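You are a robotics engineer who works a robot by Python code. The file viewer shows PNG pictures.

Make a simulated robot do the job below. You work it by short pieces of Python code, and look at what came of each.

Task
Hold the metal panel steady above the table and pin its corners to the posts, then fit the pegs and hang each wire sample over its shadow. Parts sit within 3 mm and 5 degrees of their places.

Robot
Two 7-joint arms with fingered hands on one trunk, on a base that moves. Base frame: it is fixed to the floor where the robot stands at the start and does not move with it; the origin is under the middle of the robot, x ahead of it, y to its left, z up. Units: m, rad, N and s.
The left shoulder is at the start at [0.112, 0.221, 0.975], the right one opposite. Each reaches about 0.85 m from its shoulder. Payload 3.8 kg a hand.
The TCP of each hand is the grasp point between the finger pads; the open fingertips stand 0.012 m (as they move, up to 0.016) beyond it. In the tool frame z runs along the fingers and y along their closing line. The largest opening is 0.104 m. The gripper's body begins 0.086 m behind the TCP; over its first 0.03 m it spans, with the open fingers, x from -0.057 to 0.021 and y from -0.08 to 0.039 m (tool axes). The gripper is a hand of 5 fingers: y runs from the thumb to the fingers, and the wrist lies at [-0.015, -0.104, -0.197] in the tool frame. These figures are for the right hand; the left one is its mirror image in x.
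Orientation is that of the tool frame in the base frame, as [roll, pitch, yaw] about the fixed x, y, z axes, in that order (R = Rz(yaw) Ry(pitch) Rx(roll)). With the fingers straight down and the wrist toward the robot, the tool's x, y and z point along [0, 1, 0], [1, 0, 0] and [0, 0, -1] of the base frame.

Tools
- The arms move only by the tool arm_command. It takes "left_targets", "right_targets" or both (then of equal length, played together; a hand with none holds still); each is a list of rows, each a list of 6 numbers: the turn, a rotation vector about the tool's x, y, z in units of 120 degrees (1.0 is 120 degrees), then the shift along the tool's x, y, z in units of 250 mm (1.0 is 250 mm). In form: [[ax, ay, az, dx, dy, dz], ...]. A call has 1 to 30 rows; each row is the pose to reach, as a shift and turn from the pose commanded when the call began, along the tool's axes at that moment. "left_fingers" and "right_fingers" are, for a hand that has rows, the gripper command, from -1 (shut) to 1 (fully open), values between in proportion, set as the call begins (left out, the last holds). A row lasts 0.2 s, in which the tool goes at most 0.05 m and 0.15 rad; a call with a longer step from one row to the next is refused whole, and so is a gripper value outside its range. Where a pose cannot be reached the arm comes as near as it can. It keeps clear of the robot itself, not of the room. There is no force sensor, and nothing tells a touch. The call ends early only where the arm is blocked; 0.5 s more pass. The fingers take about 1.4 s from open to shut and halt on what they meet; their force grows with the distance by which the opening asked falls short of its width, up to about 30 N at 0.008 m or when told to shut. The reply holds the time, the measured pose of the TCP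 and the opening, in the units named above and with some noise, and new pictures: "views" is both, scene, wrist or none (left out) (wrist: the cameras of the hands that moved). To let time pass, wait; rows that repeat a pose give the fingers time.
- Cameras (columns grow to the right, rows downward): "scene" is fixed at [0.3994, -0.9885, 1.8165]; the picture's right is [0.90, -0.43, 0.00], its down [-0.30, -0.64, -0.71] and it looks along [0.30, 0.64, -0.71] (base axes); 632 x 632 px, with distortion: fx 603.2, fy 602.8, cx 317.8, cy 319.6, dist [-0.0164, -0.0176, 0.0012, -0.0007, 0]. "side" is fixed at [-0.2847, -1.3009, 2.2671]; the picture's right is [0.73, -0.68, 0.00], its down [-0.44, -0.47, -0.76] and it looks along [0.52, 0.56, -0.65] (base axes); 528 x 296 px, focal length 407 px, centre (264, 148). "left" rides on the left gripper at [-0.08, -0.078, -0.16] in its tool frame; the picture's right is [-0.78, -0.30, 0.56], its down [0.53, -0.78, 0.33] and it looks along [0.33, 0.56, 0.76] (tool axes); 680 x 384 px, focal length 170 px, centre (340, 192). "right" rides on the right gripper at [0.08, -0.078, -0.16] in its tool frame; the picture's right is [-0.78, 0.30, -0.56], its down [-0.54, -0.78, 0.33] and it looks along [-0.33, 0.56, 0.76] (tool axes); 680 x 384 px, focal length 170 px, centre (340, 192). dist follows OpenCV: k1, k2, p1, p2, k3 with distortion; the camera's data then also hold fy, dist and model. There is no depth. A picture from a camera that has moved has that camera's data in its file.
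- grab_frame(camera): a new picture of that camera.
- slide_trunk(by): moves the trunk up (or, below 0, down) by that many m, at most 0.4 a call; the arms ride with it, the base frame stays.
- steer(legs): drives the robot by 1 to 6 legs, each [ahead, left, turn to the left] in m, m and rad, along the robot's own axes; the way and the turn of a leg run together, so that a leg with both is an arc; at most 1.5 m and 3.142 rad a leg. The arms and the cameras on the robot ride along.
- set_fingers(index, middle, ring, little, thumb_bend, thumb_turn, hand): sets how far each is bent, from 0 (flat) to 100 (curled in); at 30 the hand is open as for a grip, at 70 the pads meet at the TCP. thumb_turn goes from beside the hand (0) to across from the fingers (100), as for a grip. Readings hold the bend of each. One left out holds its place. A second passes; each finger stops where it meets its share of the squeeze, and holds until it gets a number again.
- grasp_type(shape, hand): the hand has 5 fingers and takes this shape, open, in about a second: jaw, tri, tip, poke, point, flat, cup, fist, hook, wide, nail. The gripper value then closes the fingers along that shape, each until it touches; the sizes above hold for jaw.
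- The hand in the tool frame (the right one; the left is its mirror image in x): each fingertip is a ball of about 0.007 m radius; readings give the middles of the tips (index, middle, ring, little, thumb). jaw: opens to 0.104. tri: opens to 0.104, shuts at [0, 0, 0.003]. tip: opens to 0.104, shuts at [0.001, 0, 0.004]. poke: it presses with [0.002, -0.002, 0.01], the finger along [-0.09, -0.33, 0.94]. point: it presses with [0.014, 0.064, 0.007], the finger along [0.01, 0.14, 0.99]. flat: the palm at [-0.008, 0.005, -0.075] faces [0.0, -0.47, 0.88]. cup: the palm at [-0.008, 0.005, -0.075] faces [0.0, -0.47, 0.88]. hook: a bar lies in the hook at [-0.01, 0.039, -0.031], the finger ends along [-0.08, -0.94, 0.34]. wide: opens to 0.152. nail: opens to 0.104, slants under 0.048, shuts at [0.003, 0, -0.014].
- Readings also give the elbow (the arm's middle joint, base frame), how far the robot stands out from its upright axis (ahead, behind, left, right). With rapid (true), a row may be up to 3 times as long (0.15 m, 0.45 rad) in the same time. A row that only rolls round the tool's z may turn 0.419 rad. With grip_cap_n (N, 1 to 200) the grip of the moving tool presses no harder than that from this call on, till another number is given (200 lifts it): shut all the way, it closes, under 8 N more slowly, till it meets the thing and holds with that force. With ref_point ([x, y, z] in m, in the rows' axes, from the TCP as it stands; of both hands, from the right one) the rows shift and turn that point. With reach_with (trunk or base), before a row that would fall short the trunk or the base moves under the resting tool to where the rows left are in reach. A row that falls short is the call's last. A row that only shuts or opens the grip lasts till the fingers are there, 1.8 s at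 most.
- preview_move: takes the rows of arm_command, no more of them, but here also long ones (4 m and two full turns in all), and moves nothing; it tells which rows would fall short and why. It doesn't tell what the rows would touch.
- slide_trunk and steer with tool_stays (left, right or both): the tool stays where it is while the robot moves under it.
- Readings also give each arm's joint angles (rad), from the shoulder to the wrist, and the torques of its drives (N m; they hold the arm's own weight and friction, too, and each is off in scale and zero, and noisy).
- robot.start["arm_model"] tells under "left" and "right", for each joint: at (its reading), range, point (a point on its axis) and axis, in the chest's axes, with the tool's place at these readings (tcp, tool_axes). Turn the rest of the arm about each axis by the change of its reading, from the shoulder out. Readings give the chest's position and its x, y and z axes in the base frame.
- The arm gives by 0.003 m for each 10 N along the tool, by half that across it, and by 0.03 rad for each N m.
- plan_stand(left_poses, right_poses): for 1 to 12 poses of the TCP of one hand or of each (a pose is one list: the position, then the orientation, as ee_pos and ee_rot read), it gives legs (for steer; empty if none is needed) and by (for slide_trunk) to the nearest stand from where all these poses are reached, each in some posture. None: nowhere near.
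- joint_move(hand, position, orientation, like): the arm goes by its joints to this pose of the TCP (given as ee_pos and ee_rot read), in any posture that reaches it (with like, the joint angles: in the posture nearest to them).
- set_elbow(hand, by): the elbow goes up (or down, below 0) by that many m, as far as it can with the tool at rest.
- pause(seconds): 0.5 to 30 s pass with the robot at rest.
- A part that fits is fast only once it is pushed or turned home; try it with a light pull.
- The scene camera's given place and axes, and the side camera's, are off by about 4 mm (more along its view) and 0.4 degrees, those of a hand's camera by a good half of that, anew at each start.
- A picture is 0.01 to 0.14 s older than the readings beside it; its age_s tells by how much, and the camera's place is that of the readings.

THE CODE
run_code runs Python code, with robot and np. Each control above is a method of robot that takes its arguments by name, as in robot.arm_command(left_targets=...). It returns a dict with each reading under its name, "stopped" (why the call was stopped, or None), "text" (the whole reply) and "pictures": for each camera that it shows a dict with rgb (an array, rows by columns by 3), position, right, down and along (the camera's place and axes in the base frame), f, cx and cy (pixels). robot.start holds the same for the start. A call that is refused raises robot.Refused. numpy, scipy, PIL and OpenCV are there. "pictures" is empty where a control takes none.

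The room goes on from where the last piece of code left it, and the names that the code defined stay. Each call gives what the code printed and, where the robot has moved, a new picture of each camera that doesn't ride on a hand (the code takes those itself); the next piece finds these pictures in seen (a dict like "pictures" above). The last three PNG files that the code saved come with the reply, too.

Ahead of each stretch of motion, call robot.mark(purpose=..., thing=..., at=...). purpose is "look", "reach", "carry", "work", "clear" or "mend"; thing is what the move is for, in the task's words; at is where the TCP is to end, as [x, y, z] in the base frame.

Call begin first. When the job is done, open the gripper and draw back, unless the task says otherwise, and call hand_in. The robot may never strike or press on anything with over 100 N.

Request:
begin()

```text
The code runs in /workdir/runs/start0.
clock: 0.0
left_ee_pos: [0.5642, 0.1692, 1.2795]
left_ee_rot: [-3.138, 0.0, 1.572]
left_opening: 0.1039
left_shape: jaw
left_bend: [30.0, 30.0, 30.0, 30.0, 30.0, 97.0]
left_fingertips: [[-0.0063, 0.058, 0.0032], [0.011, 0.058, 0.0044], [0.028, 0.0595, 0.0001], [0.0426, 0.0573, -0.0195], [0.0004, -0.0592, 0.0014]]
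left_joint angles: [2.752, 0.201, -1.038, 0.571, 1.168, -2.009, 0.325]
left_joint torques: [12.01, -0.35, 2.38, 1.72, -0.2, 0.85, 0.03]
left_elbow: [0.3011, 0.2546, 1.1968]
right_ee_pos: [0.3922, -0.3063, 1.308]
right_ee_rot: [3.141, 0.0, 1.569]
right_opening: 0.1035
right_shape: jaw
right_bend: [30.0, 30.0, 30.0, 30.0, 30.0, 97.0]
right_fingertips: [[0.0059, 0.0579, 0.0027], [-0.011, 0.0594, 0.0033], [-0.0282, 0.0589, -0.0004], [-0.0431, 0.0569, -0.0194], [0.0002, -0.0589, 0.0016]]
right_joint angles: [0.429, 2.538, 0.799, 1.038, -0.869, 1.885, -2.908]
right_joint torques: [4.42, 5.94, 2.58, -3.35, -0.17, -0.85, -0.06]
right_elbow: [0.1155, -0.3683, 1.2276]
trunk travel left (down, up): [-0.08, 0.377]
robot x, y, heading: [0.0015, 0.0011, -0.002]
stands out: [0.64, 0.316, 0.329, 0.443]
chest position: [0.0754, -0.0003, 0.9898]
chest axes: [[0.9327, 0.0, -0.3605], [0.0, 1.0, 0.0], [0.3605, 0.0, 0.9327]]
at 0 s; pictures: scene, side
```

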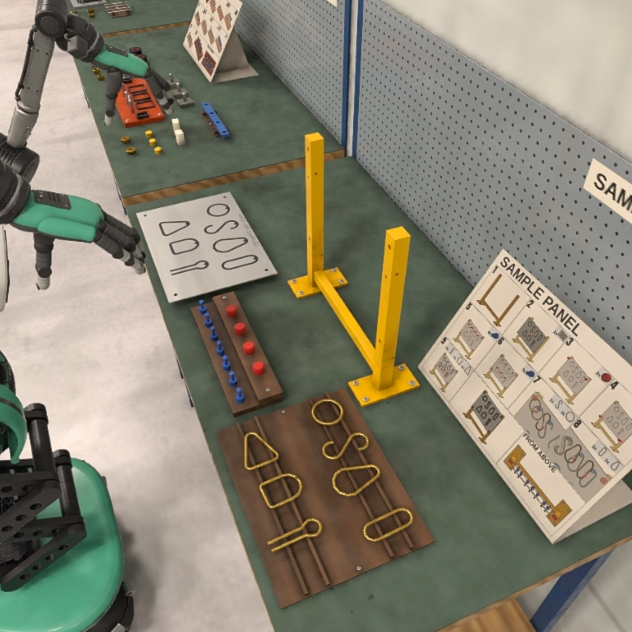

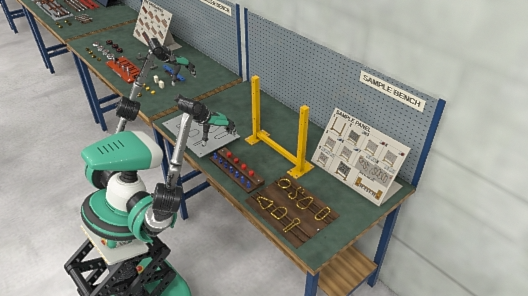

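```python
import numpy as np, cv2, json, os
from PIL import Image
print(os.getcwd())
print({k:(v if k not in('pictures',) else list(v.keys())) for k,v in robot.start.items() if k!='text'})
P={}
for c in ['scene','side','left','right']:
    r=robot.grab_frame(camera=c)
    p=r['pictures'][c]
    P[c]=p
    print(c,{k:(v if k!='rgb' else v.shape) for k,v in p.items()})
    Image.fromarray(p['rgb']).save(f'{c}0.png')
im=Image.fromarray(P['scene']['rgb']).crop((410,240,632,550)).resize((222*5,310*5),Image.LANCZOS); im.save('card.png')
```

```text
/workdir/runs/start0
{'stopped': None, 'clock': 0.0, 'left_ee_pos': [0.5642, 0.1692, 1.2795], 'left_ee_rot': [-3.138, 0.0, 1.572], 'left_opening': 0.1039, 'left_shape': 'jaw', 'left_bend': [30.0, 30.0, 30.0, 30.0, 30.0, 97.0], 'left_fingertips': [[-0.0063, 0.058, 0.0032], [0.011, 0.058, 0.0044], [0.028, 0.0595, 0.0001], [0.0426, 0.0573, -0.0195], [0.0004, -0.0592, 0.0014]], 'left_joint angles': [2.752, 0.201, -1.038, 0.571, 1.168, -2.009, 0.325], 'left_joint torques': [12.01, -0.35, 2.38, 1.72, -0.2, 0.85, 0.03], 'left_elbow': [0.3011, 0.2546, 1.1968], 'right_ee_pos': [0.3922, -0.3063, 1.308], 'right_ee_rot': [3.141, 0.0, 1.569], 'right_opening': 0.1035, 'right_shape': 'jaw', 'right_bend': [30.0, 30.0, 30.0, 30.0, 30.0, 97.0], 'right_fingertips': [[0.0059, 0.0579, 0.0027], [-0.011, 0.0594, 0.0033], [-0.0282, 0.0589, -0.0004], [-0.0431, 0.0569, -0.0194], [0.0002, -0.0589, 0.0016]], 'right_joint angles': [0.429, 2.538, 0.799, 1.038, -0.869, 1.885, -2.908], 'right_joint torques': [4.42, 5.94, 2.58, -3.35, -0.17, -0.85, -0.06], 'right_elbow': [0.1155, -0.3683, 1.2276], 'trunk travel left (down, up)': [-0.08, 0.377], 'robot x, y, heading': [0.0015, 0.0011, -0.002], 'stands out': [0.64, 0.316, 0.329, 0.443], 'chest position': [0.0754, -0.0003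, 0.9898], 'chest axes': [[0.9327, 0.0, -0.3605], [0.0, 1.0, 0.0], [0.3605, 0.0, 0.9327]], 'pictures': ['scene', 'right', 'left', 'side'], 'arm_model': {'left': {'at': [2.75238, 0.20036, -1.03934, 0.57142, 1.16693, -2.00818, 0.32498], 'range': [[-1.15192, 2.96706], [-0.40143, 2.56563], [-2.56563, 2.56563], [0.03491, 2.51327], [-2.86234, 2.86234], [-2.00713, 2.00713], [-3.00197, 3.00197]], 'point': [[0.0396, 0.1521, 0.0002], [0.0396, 0.2211, 0.0002], [0.0722, 0.2386, 0.0796], [0.1362, 0.2543, 0.2753], [0.162, 0.2481, 0.3811], [0.183, 0.1836, 0.5935], [0.2297, 0.1836, 0.5645]], 'axis': [[0.0, -1.0, 0.0], [-0.9253, 0.0, 0.3792], [-0.3716, -0.1991, -0.9068], [0.8359, -0.4967, -0.2335], [-0.0941, 0.2894, -0.9526], [-0.1687, -0.9476, -0.2713], [-0.849, -0.0001, 0.5284]], 'slides': [False, False, False, False, False, False, False], 'tcp': [0.3515, 0.1686, 0.4471], 'tool_axes': [[-0.0001, 1.0, 0.0001], [0.933, 0.0, 0.36], [0.36, 0.0001, -0.933]]}, 'right': {'at': [0.42953, 2.53701, 0.79919, 1.03812, -0.86952, 1.88513, -2.90772], 'range': [[-1.15192, 2.96706], [-0.40143, 2.56563], [-2.56563, 2.56563], [0.03491, 2.51327], [-2.86234, 2.86234], [-2.00713, 2.00713], [-3.00197, 3.00197]], 'point': [[0.0396, -0.152, 0.0002], [0.0396, -0.2211, 0.0002], [0.0096, -0.2709, 0.0657], [-0.0468, -0.3696, 0.2381], [-0.0388, -0.3699, 0.3469], [0.0115, -0.321, 0.5586], [0.0583, -0.321, 0.5295]], 'axis': [[0.0, -1.0, 0.0], [-0.909, 0.0, -0.4167], [-0.3428, -0.5684, 0.7479], [-0.8168, 0.5737, 0.0616], [0.2257, 0.2194, 0.9492], [-0.1213, 0.9731, -0.1961], [0.8494, -0.0005, -0.5277]], 'slides': [False, False, False, False, False, False, False], 'tcp': [0.1801, -0.306, 0.4123], 'tool_axes': [[0.001, 1.0, 0.0007], [0.9326, -0.0012, 0.3608], [0.3608, 0.0003, -0.9326]]}}}
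scene {'position': array([ 0.3994, -0.9885,  1.8165]), 'right': array([ 0.9028, -0.4301,  0.    ]), 'down': array([-0.3033, -0.6366, -0.709 ]), 'along': array([ 0.305 ,  0.6401, -0.7052]), 'f': 603.2, 'cx': 317.8, 'cy': 319.6, 'fy': 602.8, 'dist': array([-0.0164, -0.0176,  0.0012, -0.0007,  0.    ]), 'model': 'radial', 'age_s': 0.055, 'rgb': (632, 632, 3)}
side {'position': array([-0.2847, -1.3009,  2.2671]), 'right': array([ 0.7344, -0.6787,  0.    ]), 'down': array([-0.4389, -0.4749, -0.7628]), 'along': array([ 0.5177,  0.5602, -0.6466]), 'f': 406.6, 'cx': 264.0, 'cy': 148.0, 'age_s': 0.083, 'rgb': (296, 528, 3)}
left {'position': array([0.4868, 0.0873, 1.4389]), 'right': array([-0.2955, -0.7767, -0.5563]), 'down': array([-0.7777,  0.5338, -0.332 ]), 'along': array([ 0.5548,  0.3346, -0.7618]), 'f': 169.7, 'cx': 340.0, 'cy': 192.0, 'age_s': 0.049, 'rgb': (384, 680, 3)}
right {'position': array([ 0.3149, -0.2253,  1.4691]), 'right': array([ 0.2937, -0.7771,  0.5566]), 'down': array([-0.7776, -0.5329, -0.3338]), 'along': array([ 0.556 , -0.3348, -0.7608]), 'f': 169.7, 'cx': 340.0, 'cy': 192.0, 'age_s': 0.025, 'rgb': (384, 680, 3)}
at 0 s; pictures: left0.png, right0.png, card.png
```

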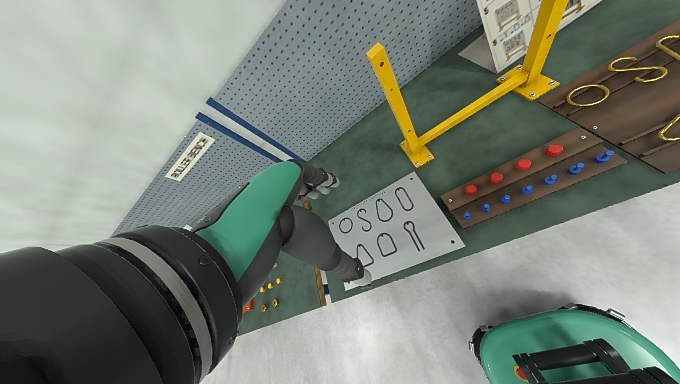

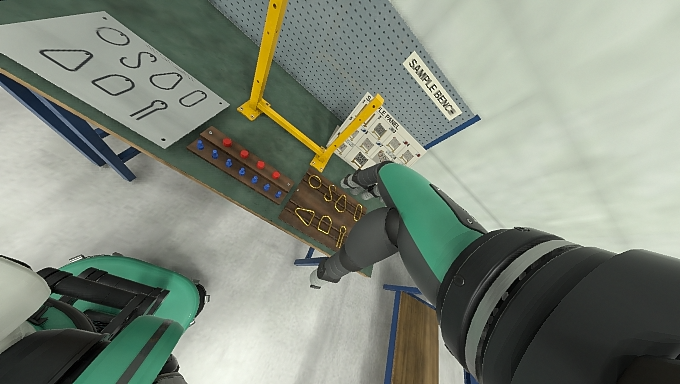

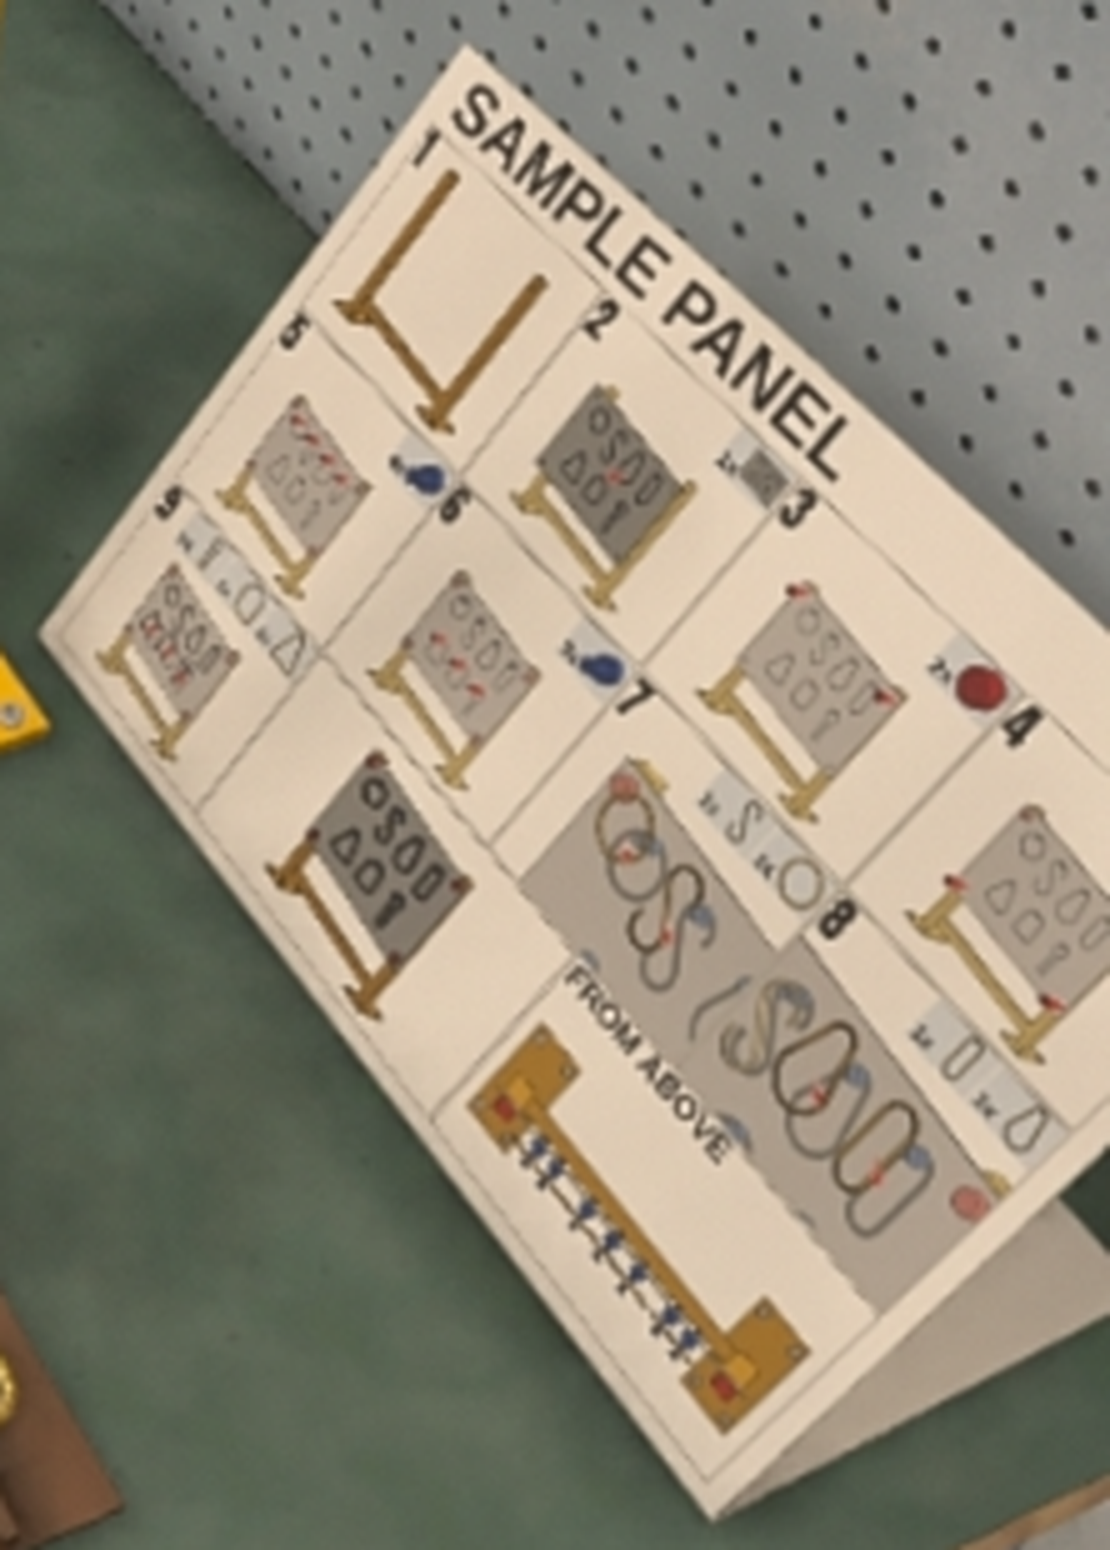

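```python
def grab(c,n=1):
    acc=None
    for i in range(n):
        r=robot.grab_frame(camera=c); p=r['pictures'][c]
        acc=p['rgb'].astype(np.float32) if acc is None else acc+p['rgb']
    p=dict(p); p['rgb']=np.clip(acc/n+0.5,0,255).astype(np.uint8); p['f32']=acc/n; p['r']={k:v for k,v in r.items() if k not in('pictures','text')}
    return p
def crop(p,box,s,name,grid=True,pts=None,gamma=1.0):
    rgb=p['rgb'] if isinstance(p,dict) else p
    x0,y0,x1,y1=[int(round(b)) for b in box]
    M=np.array([[s,0,(-x0+0.5)*s-0.5],[0,s,(-y0+0.5)*s-0.5]],float)
    im=cv2.warpAffine(rgb,M,(int((x1-x0)*s),int((y1-y0)*s)),flags=cv2.INTER_CUBIC)
    if gamma!=1: im=(255*(im/255.)**gamma).astype(np.uint8)
    im=np.ascontiguousarray(im)
    if grid:
        st=10 if (x1-x0)<=200 else 50
        if (x1-x0)<=60: st=5
        for x in range((x0//st+1)*st,x1,st):
            X=int((x-x0+0.5)*s); cv2.line(im,(X,0),(X,8),(0,255,255),1); cv2.putText(im,str(x),(X-12,20),0,0.38,(0,255,255),1)
        for y in range((y0//st+1)*st,y1,st):
            Y=int((y-y0+0.5)*s); cv2.line(im,(0,Y),(8,Y),(0,255,255),1); cv2.putText(im,str(y),(10,Y+4),0,0.38,(0,255,255),1)
    if pts is not None:
        for q in np.reshape(pts,(-1,2)):
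            X=(q[0]-x0+0.5)*s-0.5;Y=(q[1]-y0+0.5)*s-0.5
            if abs(X)<1e4 and abs(Y)<1e4: cv2.circle(im,(int(X*16),int(Y*16)),24,(255,0,255),-1,cv2.LINE_AA,4)
    if name: Image.fromarray(im).save(name)
    return im
S0=grab('scene',12); D0=grab('side',8); L0=grab('left',8); R0=grab('right',8)
print(S0['r']['clock'])
crop(S0,(125,180,295,320),7,'a.png')
crop(S0,(180,280,300,425),8,'b.png')
crop(S0,(205,380,445,615),5,'c.png')
```

```text
Traceback (most recent call last):
  File "code2", line 30, in <module>
    print(S0['r']['clock'])
          ~~~~~~~^^^^^^^^^
KeyError: 'clock'
at 0 s; pictures: none, as the robot has not moved
```

```python
print(S0['r'])
crop(S0,(125,180,295,320),7,'a.png')
crop(S0,(180,280,300,425),8,'b.png')
crop(S0,(205,380,445,615),5,'c.png');
```

```text
{'stopped': None, 'taken': ''}
at 0 s; pictures: a.png, b.png, c.png
```

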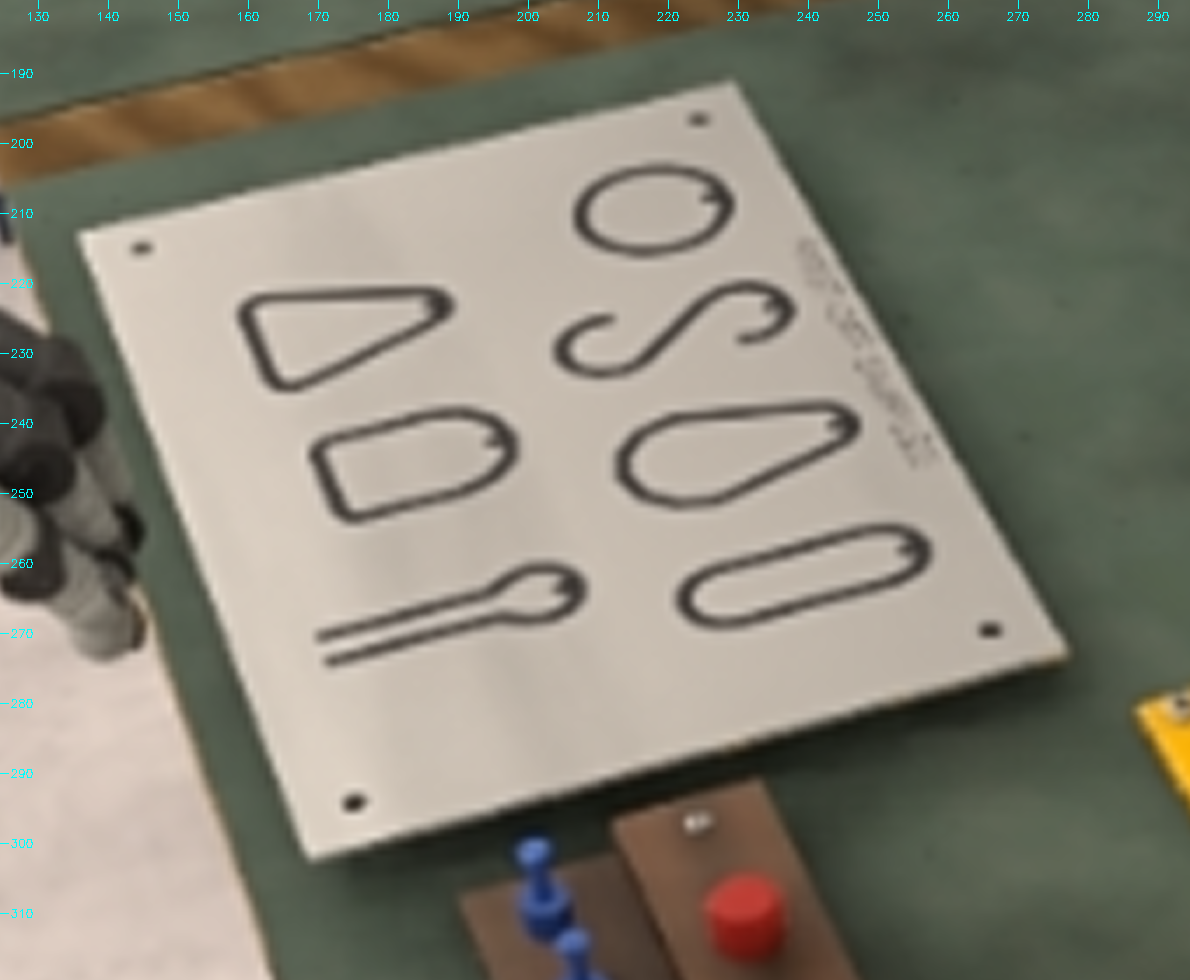

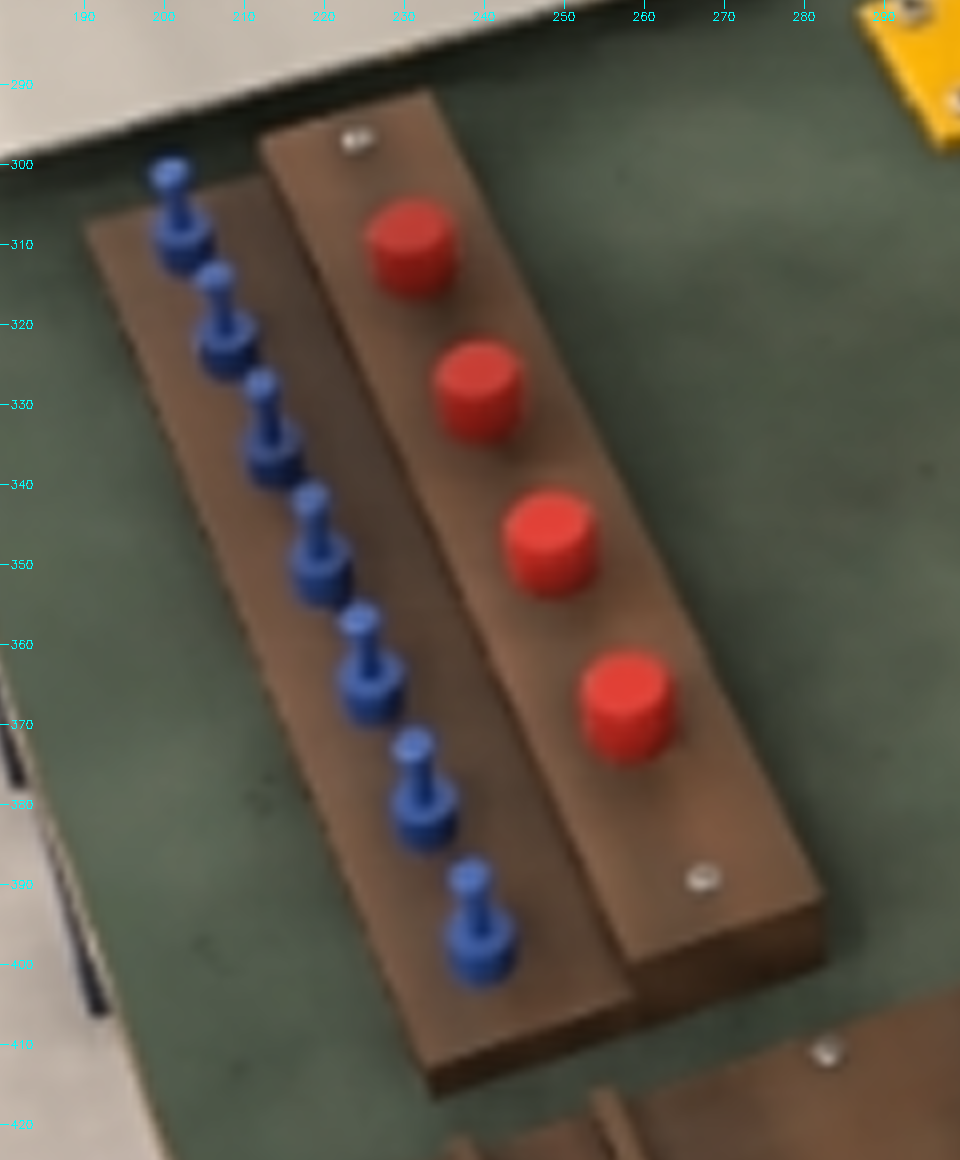

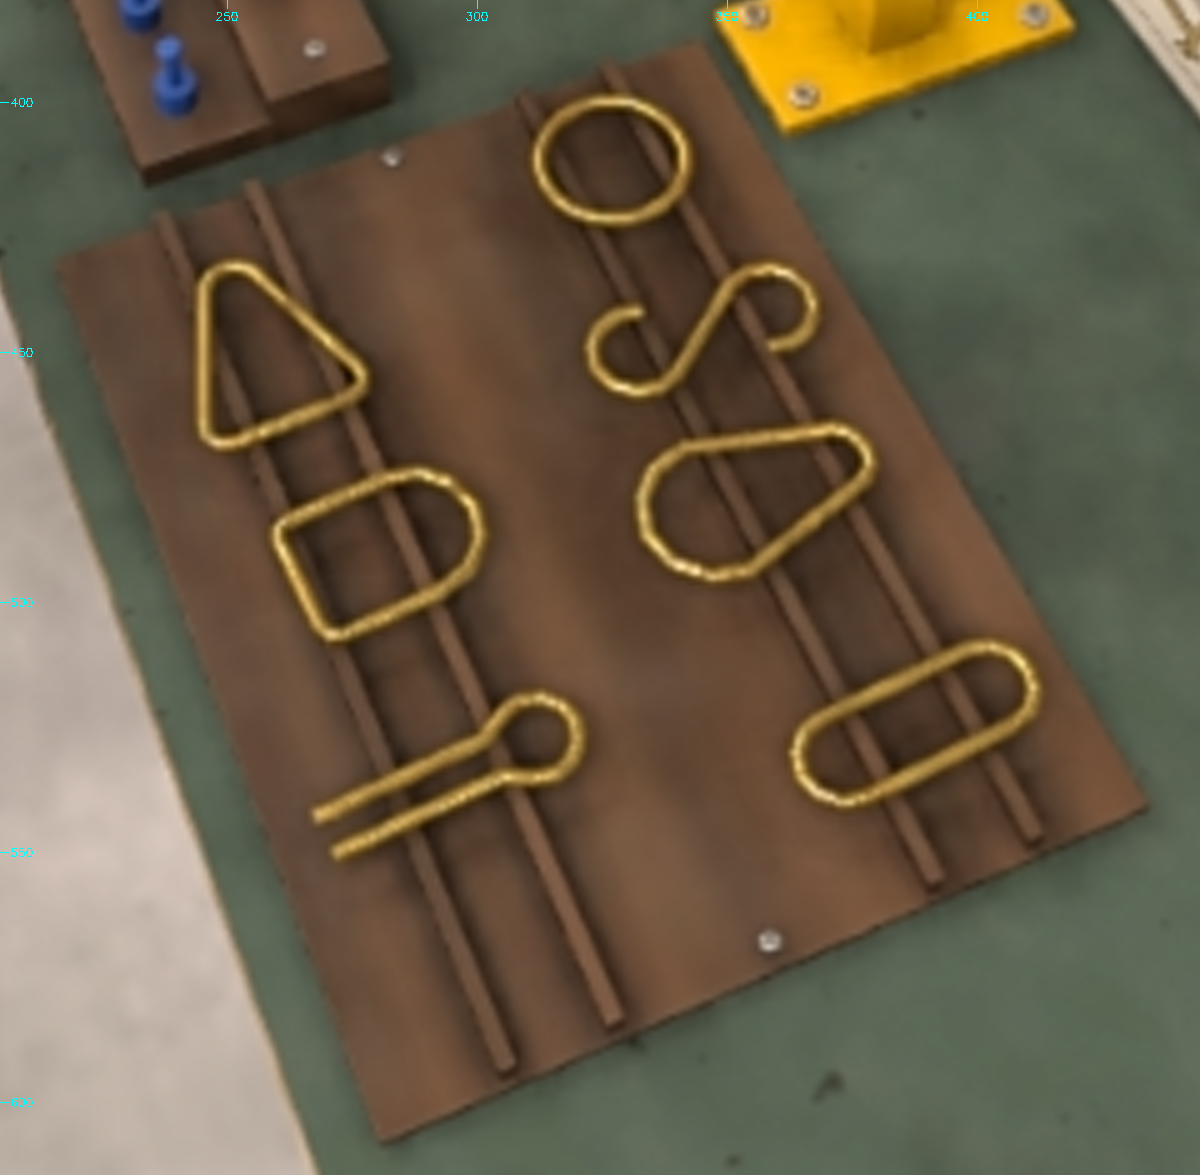

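```python
crop(S0,(275,120,435,415),5,'a.png')
crop(L0,(310,20,640,310),4,'b.png')
crop(R0,(0,0,400,260),4,'c.png');
```

```text
at 0 s; pictures: a.png, b.png, c.png
```

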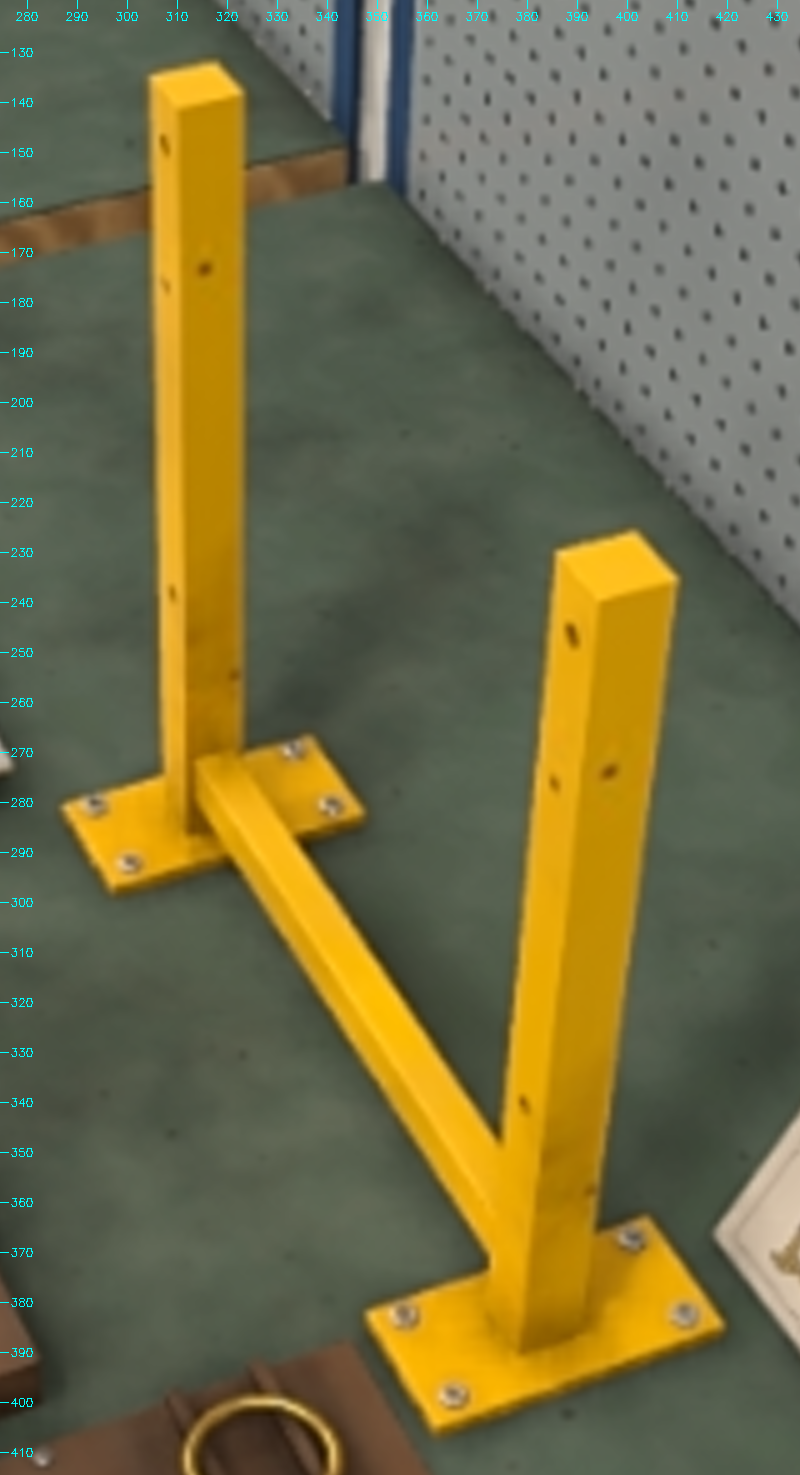

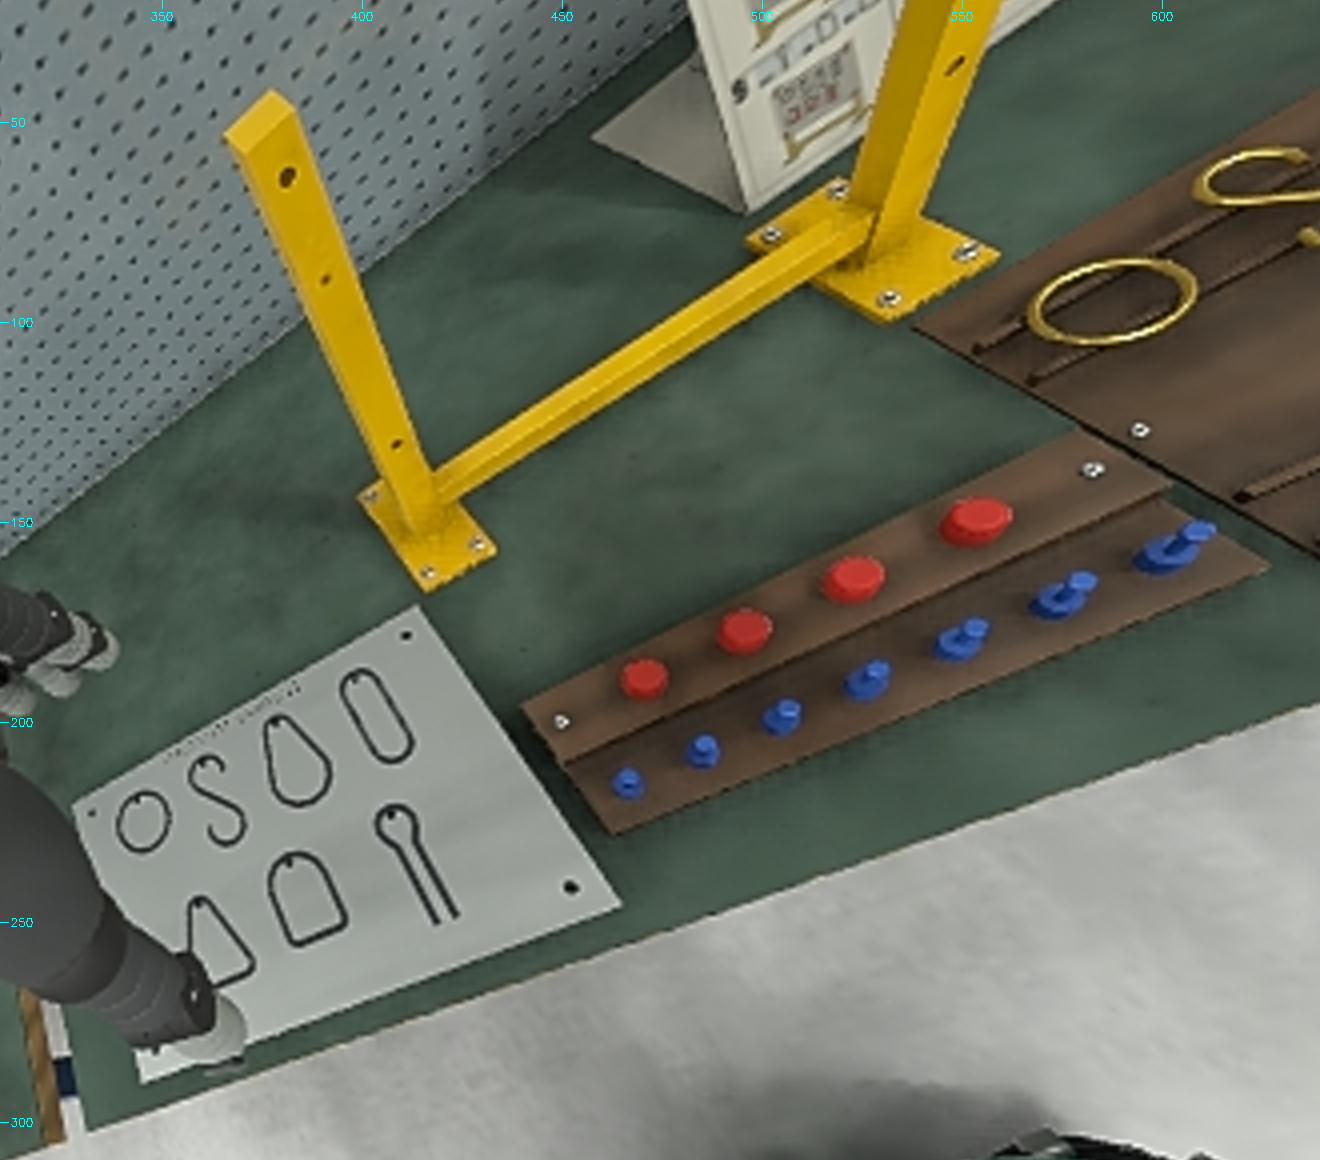

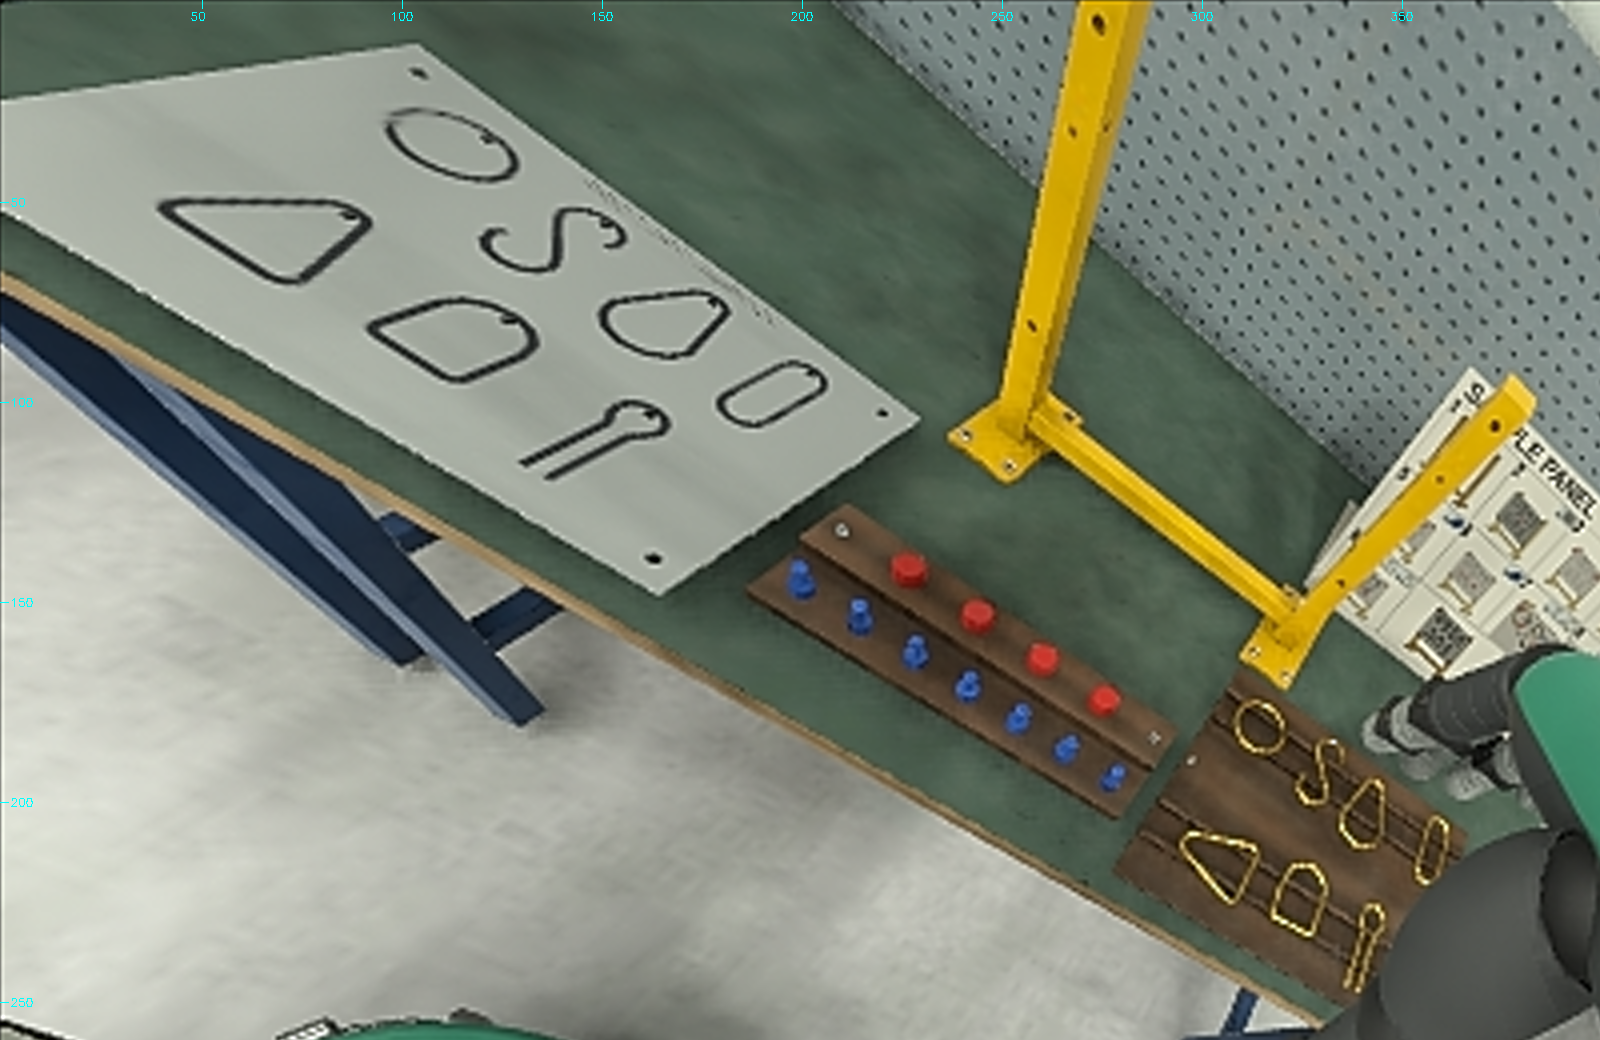

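```python
from scipy.spatial.transform import Rotation as Rot
from scipy.optimize import least_squares
np.set_printoptions(precision=4,suppress=True,linewidth=160)
def camR(p):
    R=np.array([p['right'],p['down'],p['along']]).T
    u,s,vt=np.linalg.svd(R); return u@vt
def cam(p,d=None):
    R=camR(p); t=np.array(p['position'],float)
    if d is not None:
        t=t+R@d[3:6]; R=R@Rot.from_rotvec(d[:3]).as_matrix()
    return dict(R=R,t=t,f=p['f'],fy=p.get('fy',p['f']),cx=p['cx']+PPO,cy=p['cy']+PPO,dist=p.get('dist',None))
PPO=-0.5
def proj(c,X):
    X=np.asarray(X,float); Y=(X-c['t'])@c['R']; x=Y[...,0]/Y[...,2]; y=Y[...,1]/Y[...,2]
    if c['dist'] is not None:
        k1,k2,p1,p2,k3=c['dist']; r2=x*x+y*y; k=1+k1*r2+k2*r2*r2+k3*r2**3
        x,y=x*k+2*p1*x*y+p2*(r2+2*x*x), y*k+p1*(r2+2*y*y)+2*p2*x*y
    return np.stack([c['f']*x+c['cx'],c['fy']*y+c['cy']],-1)
def ray(c,uv):
    uv=np.asarray(uv,float); x0=(uv[...,0]-c['cx'])/c['f']; y0=(uv[...,1]-c['cy'])/c['fy']; x,y=x0,y0
    if c['dist'] is not None:
        k1,k2,p1,p2,k3=c['dist']
        for i in range(8):
            r2=x*x+y*y; k=1+k1*r2+k2*r2*r2+k3*r2**3
            x,y=(x0-2*p1*x*y-p2*(r2+2*x*x))/k,(y0-p1*(r2+2*y*y)-2*p2*x*y)/k
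    d=np.stack([x,y,np.ones_like(x)],-1)@c['R'].T
    return d/np.linalg.norm(d,axis=-1,keepdims=True)
def onplane(c,uv,p0,n):
    d=ray(c,uv); n=np.asarray(n,float); s=((np.asarray(p0)-c['t'])@n)/(d@n); return c['t']+d*s[...,None]
def onz(c,uv,z): return onplane(c,uv,[0,0,z],[0,0,1])
def tri(cs,uvs):
    A=np.zeros((3,3));b=np.zeros(3)
    for c,uv in zip(cs,uvs):
        d=ray(c,uv); M=np.eye(3)-np.outer(d,d); A+=M; b+=M@c['t']
    X=np.linalg.solve(A,b)
    f=lambda X: np.concatenate([proj(c,X)-uv for c,uv in zip(cs,uvs)])
    s=least_squares(f,X); return s.x,s.fun
def blob(p,uv,r=3,sign=-1,ch=None,it=3):
    im=p['f32']; g=im.mean(2) if ch is None else im@np.array(ch,float)
    u,v=uv
    for i in range(it):
        x0,y0=int(round(u)),int(round(v)); R=int(np.ceil(r))+2
        yy,xx=np.mgrid[y0-R:y0+R+1,x0-R:x0+R+1]; w=g[np.clip(yy,0,g.shape[0]-1),np.clip(xx,0,g.shape[1]-1)]*sign
        d=np.hypot(xx-u,yy-v); bg=np.median(w[(d>r)&(d<r+1.5)])
        ww=(w-bg)*(d<=r); ww=np.clip(ww-0.25*ww.max(),0,None)
        u,v=(ww*xx).sum()/ww.sum(),(ww*yy).sum()/ww.sum()
    return np.array([u,v])
def px(box,s,X,Y): return np.array([box[0]+(X+0.5)/s-0.5,box[1]+(Y+0.5)/s-0.5])
obs={}
def add(name,cn,uv): obs.setdefault(name,{})[cn]=np.array(uv,float)
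IM={'S':S0,'L':L0,'R':R0,'D':D0}
# scene
for n,(X,Y) in dict(pTL=(698,119),pTR=(990,629),pBL=(141,247),pBR=(354,802)).items(): add(n,'S',blob(S0,px((125,180),7,X,Y),2.5))
for n,(X,Y) in dict(cTL=(735,81),cTR=(1072,654),cBL=(77,233),cBR=(309,861)).items(): add(n,'S',px((125,180),7,X,Y))
for n,(X,Y) in dict(hTL=(164,145),hBL=(172,593),hTR=(571,634),hBR=(524,1103),mL=(165,285),mR=(554,783)).items(): add(n,'S',blob(S0,px((275,120),5,X,Y),2.5,ch=[1,0,0]))
for n,(X,Y) in dict(fL1=(94,803),fL2=(129,862),fL3=(292,749),fL4=(330,805),fR1=(404,1314),fR2=(453,1393),fR3=(632,1238),fR4=(684,1314)).items(): add(n,'S',blob(S0,px((275,120),5,X,Y),3,1,ch=[0,0,1]))
for n,(X,Y) in dict(rk1=(357,139),rk2=(703,878),tr1=(827,1052)).items(): add(n,'S',blob(S0,px((180,280),8,X,Y),3,1,ch=[0,0,1]))
# left
for n,(X,Y) in dict(pTL=(92,812),pTR=(406,635),pBR=(571,887)).items(): add(n,'L',blob(L0,px((310,20),4,X,Y),2.5))
for n,(X,Y) in dict(cTL=(71,804),cTR=(417,605),cBL=(141,1084),cBR=(623,905)).items(): add(n,'L',px((310,20),4,X,Y))
for n,(X,Y) in dict(hTL=(288,177),hBL=(396,443),hBR=(955,66),mL=(325,278)).items(): add(n,'L',blob(L0,px((310,20),4,X,Y),3.5 if n in('hTL','hBR') else 2.5,ch=[1,0,0]))
for n,(X,Y) in dict(fL1=(429,573),fL2=(477,544),fL3=(372,496),fR1=(888,298),fR2=(966,252),fR3=(771,233),fR4=(838,189),rk1=(561,721),rk2=(1092,469),tr1=(1139,429)).items(): add(n,'L',blob(L0,px((310,20),4,X,Y),3.5 if 'fL' not in n else 2.5,1,ch=[0,0,1]))
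# right
for n,(X,Y) in dict(pTL=(418,72),pTR=(882,412),pBR=(654,558)).items(): add(n,'R',blob(R0,px((0,0),4,X,Y),2.8))
for n,(X,Y) in dict(cTL=(416,43),cTR=(921,419),cBR=(660,596)).items(): add(n,'R',px((0,0),4,X,Y))
for n,(X,Y) in dict(hTL=(1098,22),hBL=(1032,326),hTR=(1495,425),hBR=(1340,582),mL=(1072,131),mR=(1439,479)).items(): add(n,'R',blob(R0,px((0,0),4,X,Y),3.5 if n=='hTL' else 2.2,ch=[1,0,0]))
for n,(X,Y) in dict(fL1=(965,435),fL2=(1009,466),fR1=(1255,651),fR2=(1285,678),rk1=(842,530),rk2=(1154,737),tr1=(1191,760)).items(): add(n,'R',blob(R0,px((0,0),4,X,Y),2.2,1,ch=[0,0,1]))
C={k:cam(v) for k,v in IM.items()}
for n,o in obs.items():
    if len(o)>1:
        X,r=tri([C[k] for k in o],list(o.values())); print(n,X,list(o),np.round(r,1))
```

```text
pTL [0.7814 0.4119 0.8789] ['S', 'L', 'R'] [ 0.3 -0.7  0.2  0.3 -0.1  0.5]
pTR [0.7671 0.0679 0.8807] ['S', 'L', 'R'] [ 0.3 -0.6  0.1  0.4 -0.1  0.7]
pBR [0.5455 0.0765 0.8804] ['S', 'L', 'R'] [ 0.4 -0.6 -0.1  0.1 -0.1  0.8]
cTL [0.8042 0.4335 0.8775] ['S', 'L', 'R'] [ 0.3 -0.6  0.2  0.2 -0.2  0.4]
cTR [0.7882 0.0469 0.8783] ['S', 'L', 'R'] [ 0.2 -0.6 -0.1  0.2  0.   0.9]
cBL [0.5398 0.4497 0.8715] ['S', 'L'] [ 0. -0.  0.  0.]
cBR [0.5247 0.0566 0.8794] ['S', 'L', 'R'] [ 0.3 -0.6 -0.1 -0.  -0.2  0.9]
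hTL [ 0.845  -0.0005  1.2191] ['S', 'L', 'R'] [ 0.4 -1.2  0.8  0.5 -0.1  0.3]
hBL [ 0.8497 -0.001   0.995 ] ['S', 'L', 'R'] [ 0.2 -0.7  0.1  0.4  0.1  0.7]
hTR [ 0.8356 -0.3419  1.2162] ['S', 'R'] [ 0.2 -0.8 -0.4  1.3]
hBR [ 0.8359 -0.3432  0.9959] ['S', 'L', 'R'] [ 0.4 -0.6  0.3  0.4  0.1  0.8]
mL [0.8495 0.001  1.1528] ['S', 'L', 'R'] [ 0.1 -1.3  0.3  0.6  0.3  0.8]
mR [ 0.8359 -0.3405  1.1516] ['S', 'R'] [ 0.2 -0.7 -0.4  1.3]
fL1 [0.8156 0.0219 0.8639] ['S', 'L', 'R'] [ 0.1 -0.2  0.   0.2  0.1  0.3]
fL2 [ 0.8145 -0.024   0.8642] ['S', 'L', 'R'] [ 0.5 -0.8  0.1 -0.  -0.6  1.4]
fL3 [0.9231 0.0186 0.8629] ['S', 'L'] [ 0.6 -0.7  1.   1.1]
fR1 [ 0.8028 -0.3199  0.8644] ['S', 'L', 'R'] [ 0.4 -0.6  0.2  0.5  0.2  1. ]
fR2 [ 0.8014 -0.3656  0.8639] ['S', 'L', 'R'] [ 0.5 -0.3  0.5  0.5 -0.4 -0.2]
fR3 [ 0.9084 -0.3239  0.8637] ['S', 'L'] [ 0.5 -0.5  0.6  0.8]
fR4 [ 0.9069 -0.3696  0.8635] ['S', 'L'] [ 0.5 -0.5  0.7  0.9]
rk1 [0.6436 0.0168 0.8828] ['S', 'L', 'R'] [ 0.5 -0.6  0.2  0.4 -0.2  0.7]
rk2 [ 0.6315 -0.2758  0.8842] ['S', 'L', 'R'] [ 0.6 -0.6  0.1  0.3 -0.2  1.2]
tr1 [ 0.645  -0.32    0.8589] ['S', 'L', 'R'] [ 0.8 -0.7  0.3  0.6 -0.1  1.2]
at 0 s; pictures: none, as the robot has not moved
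```

```python
import time
names=[n for n,o in obs.items() if len(o)>1]
X0={n:tri([C[k] for k in obs[n]],list(obs[n].values()))[0] for n in names}
def ba():
    ks=['S','L','R']
    def un(x):
        return {k:x[6*i:6*i+6] for i,k in enumerate(ks)},{n:x[18+3*i:21+3*i] for i,n in enumerate(names)}
    def f(x):
        d,X=un(x); r=[]
        cs={k:cam(IM[k],d[k]) for k in ks}
        for n in names:
            for k,uv in obs[n].items(): r.append((proj(cs[k],X[n])-uv)/(0.2 if n[0]!='c' else 0.35))
        r.append(d['S']/np.array([.005,.005,.005,.003,.003,.005]))
        for k in 'LR': r.append(d[k]/np.array([.004]*3+[.002]*3))
        # level constraints
        zs=[X[n][2] for n in names if n[0]=='f']; r.append((zs-np.mean(zs))/0.0005)
        zs=[X[n][2] for n in names if n[0] in 'pc']; r.append((zs-np.mean(zs))/0.0007)
        r.append([(X['hTL'][2]-X['hTR'][2])/.0003,(X['hBL'][2]-X['hBR'][2])/.0003,(X['rk1'][2]-X['rk2'][2])/.0003])
        r.append((X['hTL'][:2]-X['hBL'][:2])/.0003); r.append((X['hTR'][:2]-X['hBR'][:2])/.0003)
        return np.concatenate(r)
    s=least_squares(f,np.r_[np.zeros(18),np.concatenate([X0[n] for n in names])],loss='soft_l1')
    print('cost',s.cost,len(s.fun),np.sqrt(np.mean(s.fun**2)))
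    return un(s.x)
dC,XB=ba()
print(dC)
for n in names: print(n,XB[n])
C={k:cam(IM[k],dC.get(k)) for k in IM}
XB['pBL']=onz(C['S'],obs['pBL']['S'],XB['pTL'][2])
for a,b in [('pTL','pTR'),('pBL','pBR'),('pTL','pBL'),('pTR','pBR'),('hTL','hTR'),('hTL','hBL'),('cTL','cTR'),('cTR','cBR')]: print(a,b,np.linalg.norm(XB[a]-XB[b]),XB[a]-XB[b])
# card
src=np.float32([[410+465/5,240+45/5],[410+38/5,240+635/5],[410+712/5,240+1520/5],[683,352]])
crop(S0,(410,240,632,550),5,'a.png',grid=False)
crop(D0,(140,60,420,280),5,'b.png');
```

```text
cost 47.03119963293227 165 1.1220756318854581
{'S': array([ 0.0016, -0.0026,  0.0009,  0.0019, -0.0018,  0.0035]), 'L': array([-0.0012,  0.0025,  0.0015,  0.    , -0.0002,  0.0008]), 'R': array([-0.0014, -0.0019,  0.003 ,  0.0001,  0.0021, -0.0011])}
pTL [0.7782 0.4079 0.8848]
pTR [0.7648 0.0673 0.8849]
pBR [0.5443 0.0762 0.8848]
cTL [0.8003 0.4282 0.8845]
cTR [0.7851 0.0456 0.8842]
cBL [0.5383 0.4397 0.8844]
cBR [0.5235 0.0563 0.8844]
hTL [ 0.8466 -0.0006  1.2186]
hBL [ 0.8468 -0.001   0.9981]
hTR [ 0.8341 -0.3416  1.2186]
hBR [ 0.8341 -0.3415  0.9981]
mL [0.8481 0.0009 1.154 ]
mR [ 0.8343 -0.34    1.1544]
fL1 [0.8131 0.0216 0.8677]
fL2 [ 0.8118 -0.0238  0.8677]
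fL3 [0.9196 0.0184 0.8676]
fR1 [ 0.8008 -0.3181  0.8678]
fR2 [ 0.7995 -0.3633  0.8677]
fR3 [ 0.906  -0.3219  0.8676]
fR4 [ 0.9045 -0.3674  0.8675]
rk1 [0.6418 0.0165 0.8876]
rk2 [ 0.6301 -0.2741  0.8876]
tr1 [ 0.6435 -0.3181  0.8626]
pTL pTR 0.3408020082019618 [ 0.0134  0.3405 -0.0001]
pBL pBR 0.34091733524036827 [0.0139 0.3406 0.    ]
pTL pBL 0.2202916864281972 [ 0.2201 -0.009   0.    ]
pTR pBR 0.22070533040463203 [ 0.2205 -0.0089  0.0001]
hTL hTR 0.3412037687412285 [0.0124 0.341  0.0001]
hTL hBL 0.2205083664910076 [-0.0002  0.0004  0.2205]
cTL cTR 0.3828107179190569 [0.0152 0.3825 0.0003]
cTR cBR 0.26179842001161246 [ 0.2616 -0.0106 -0.0002]
at 0 s; pictures: a.png, b.png
```

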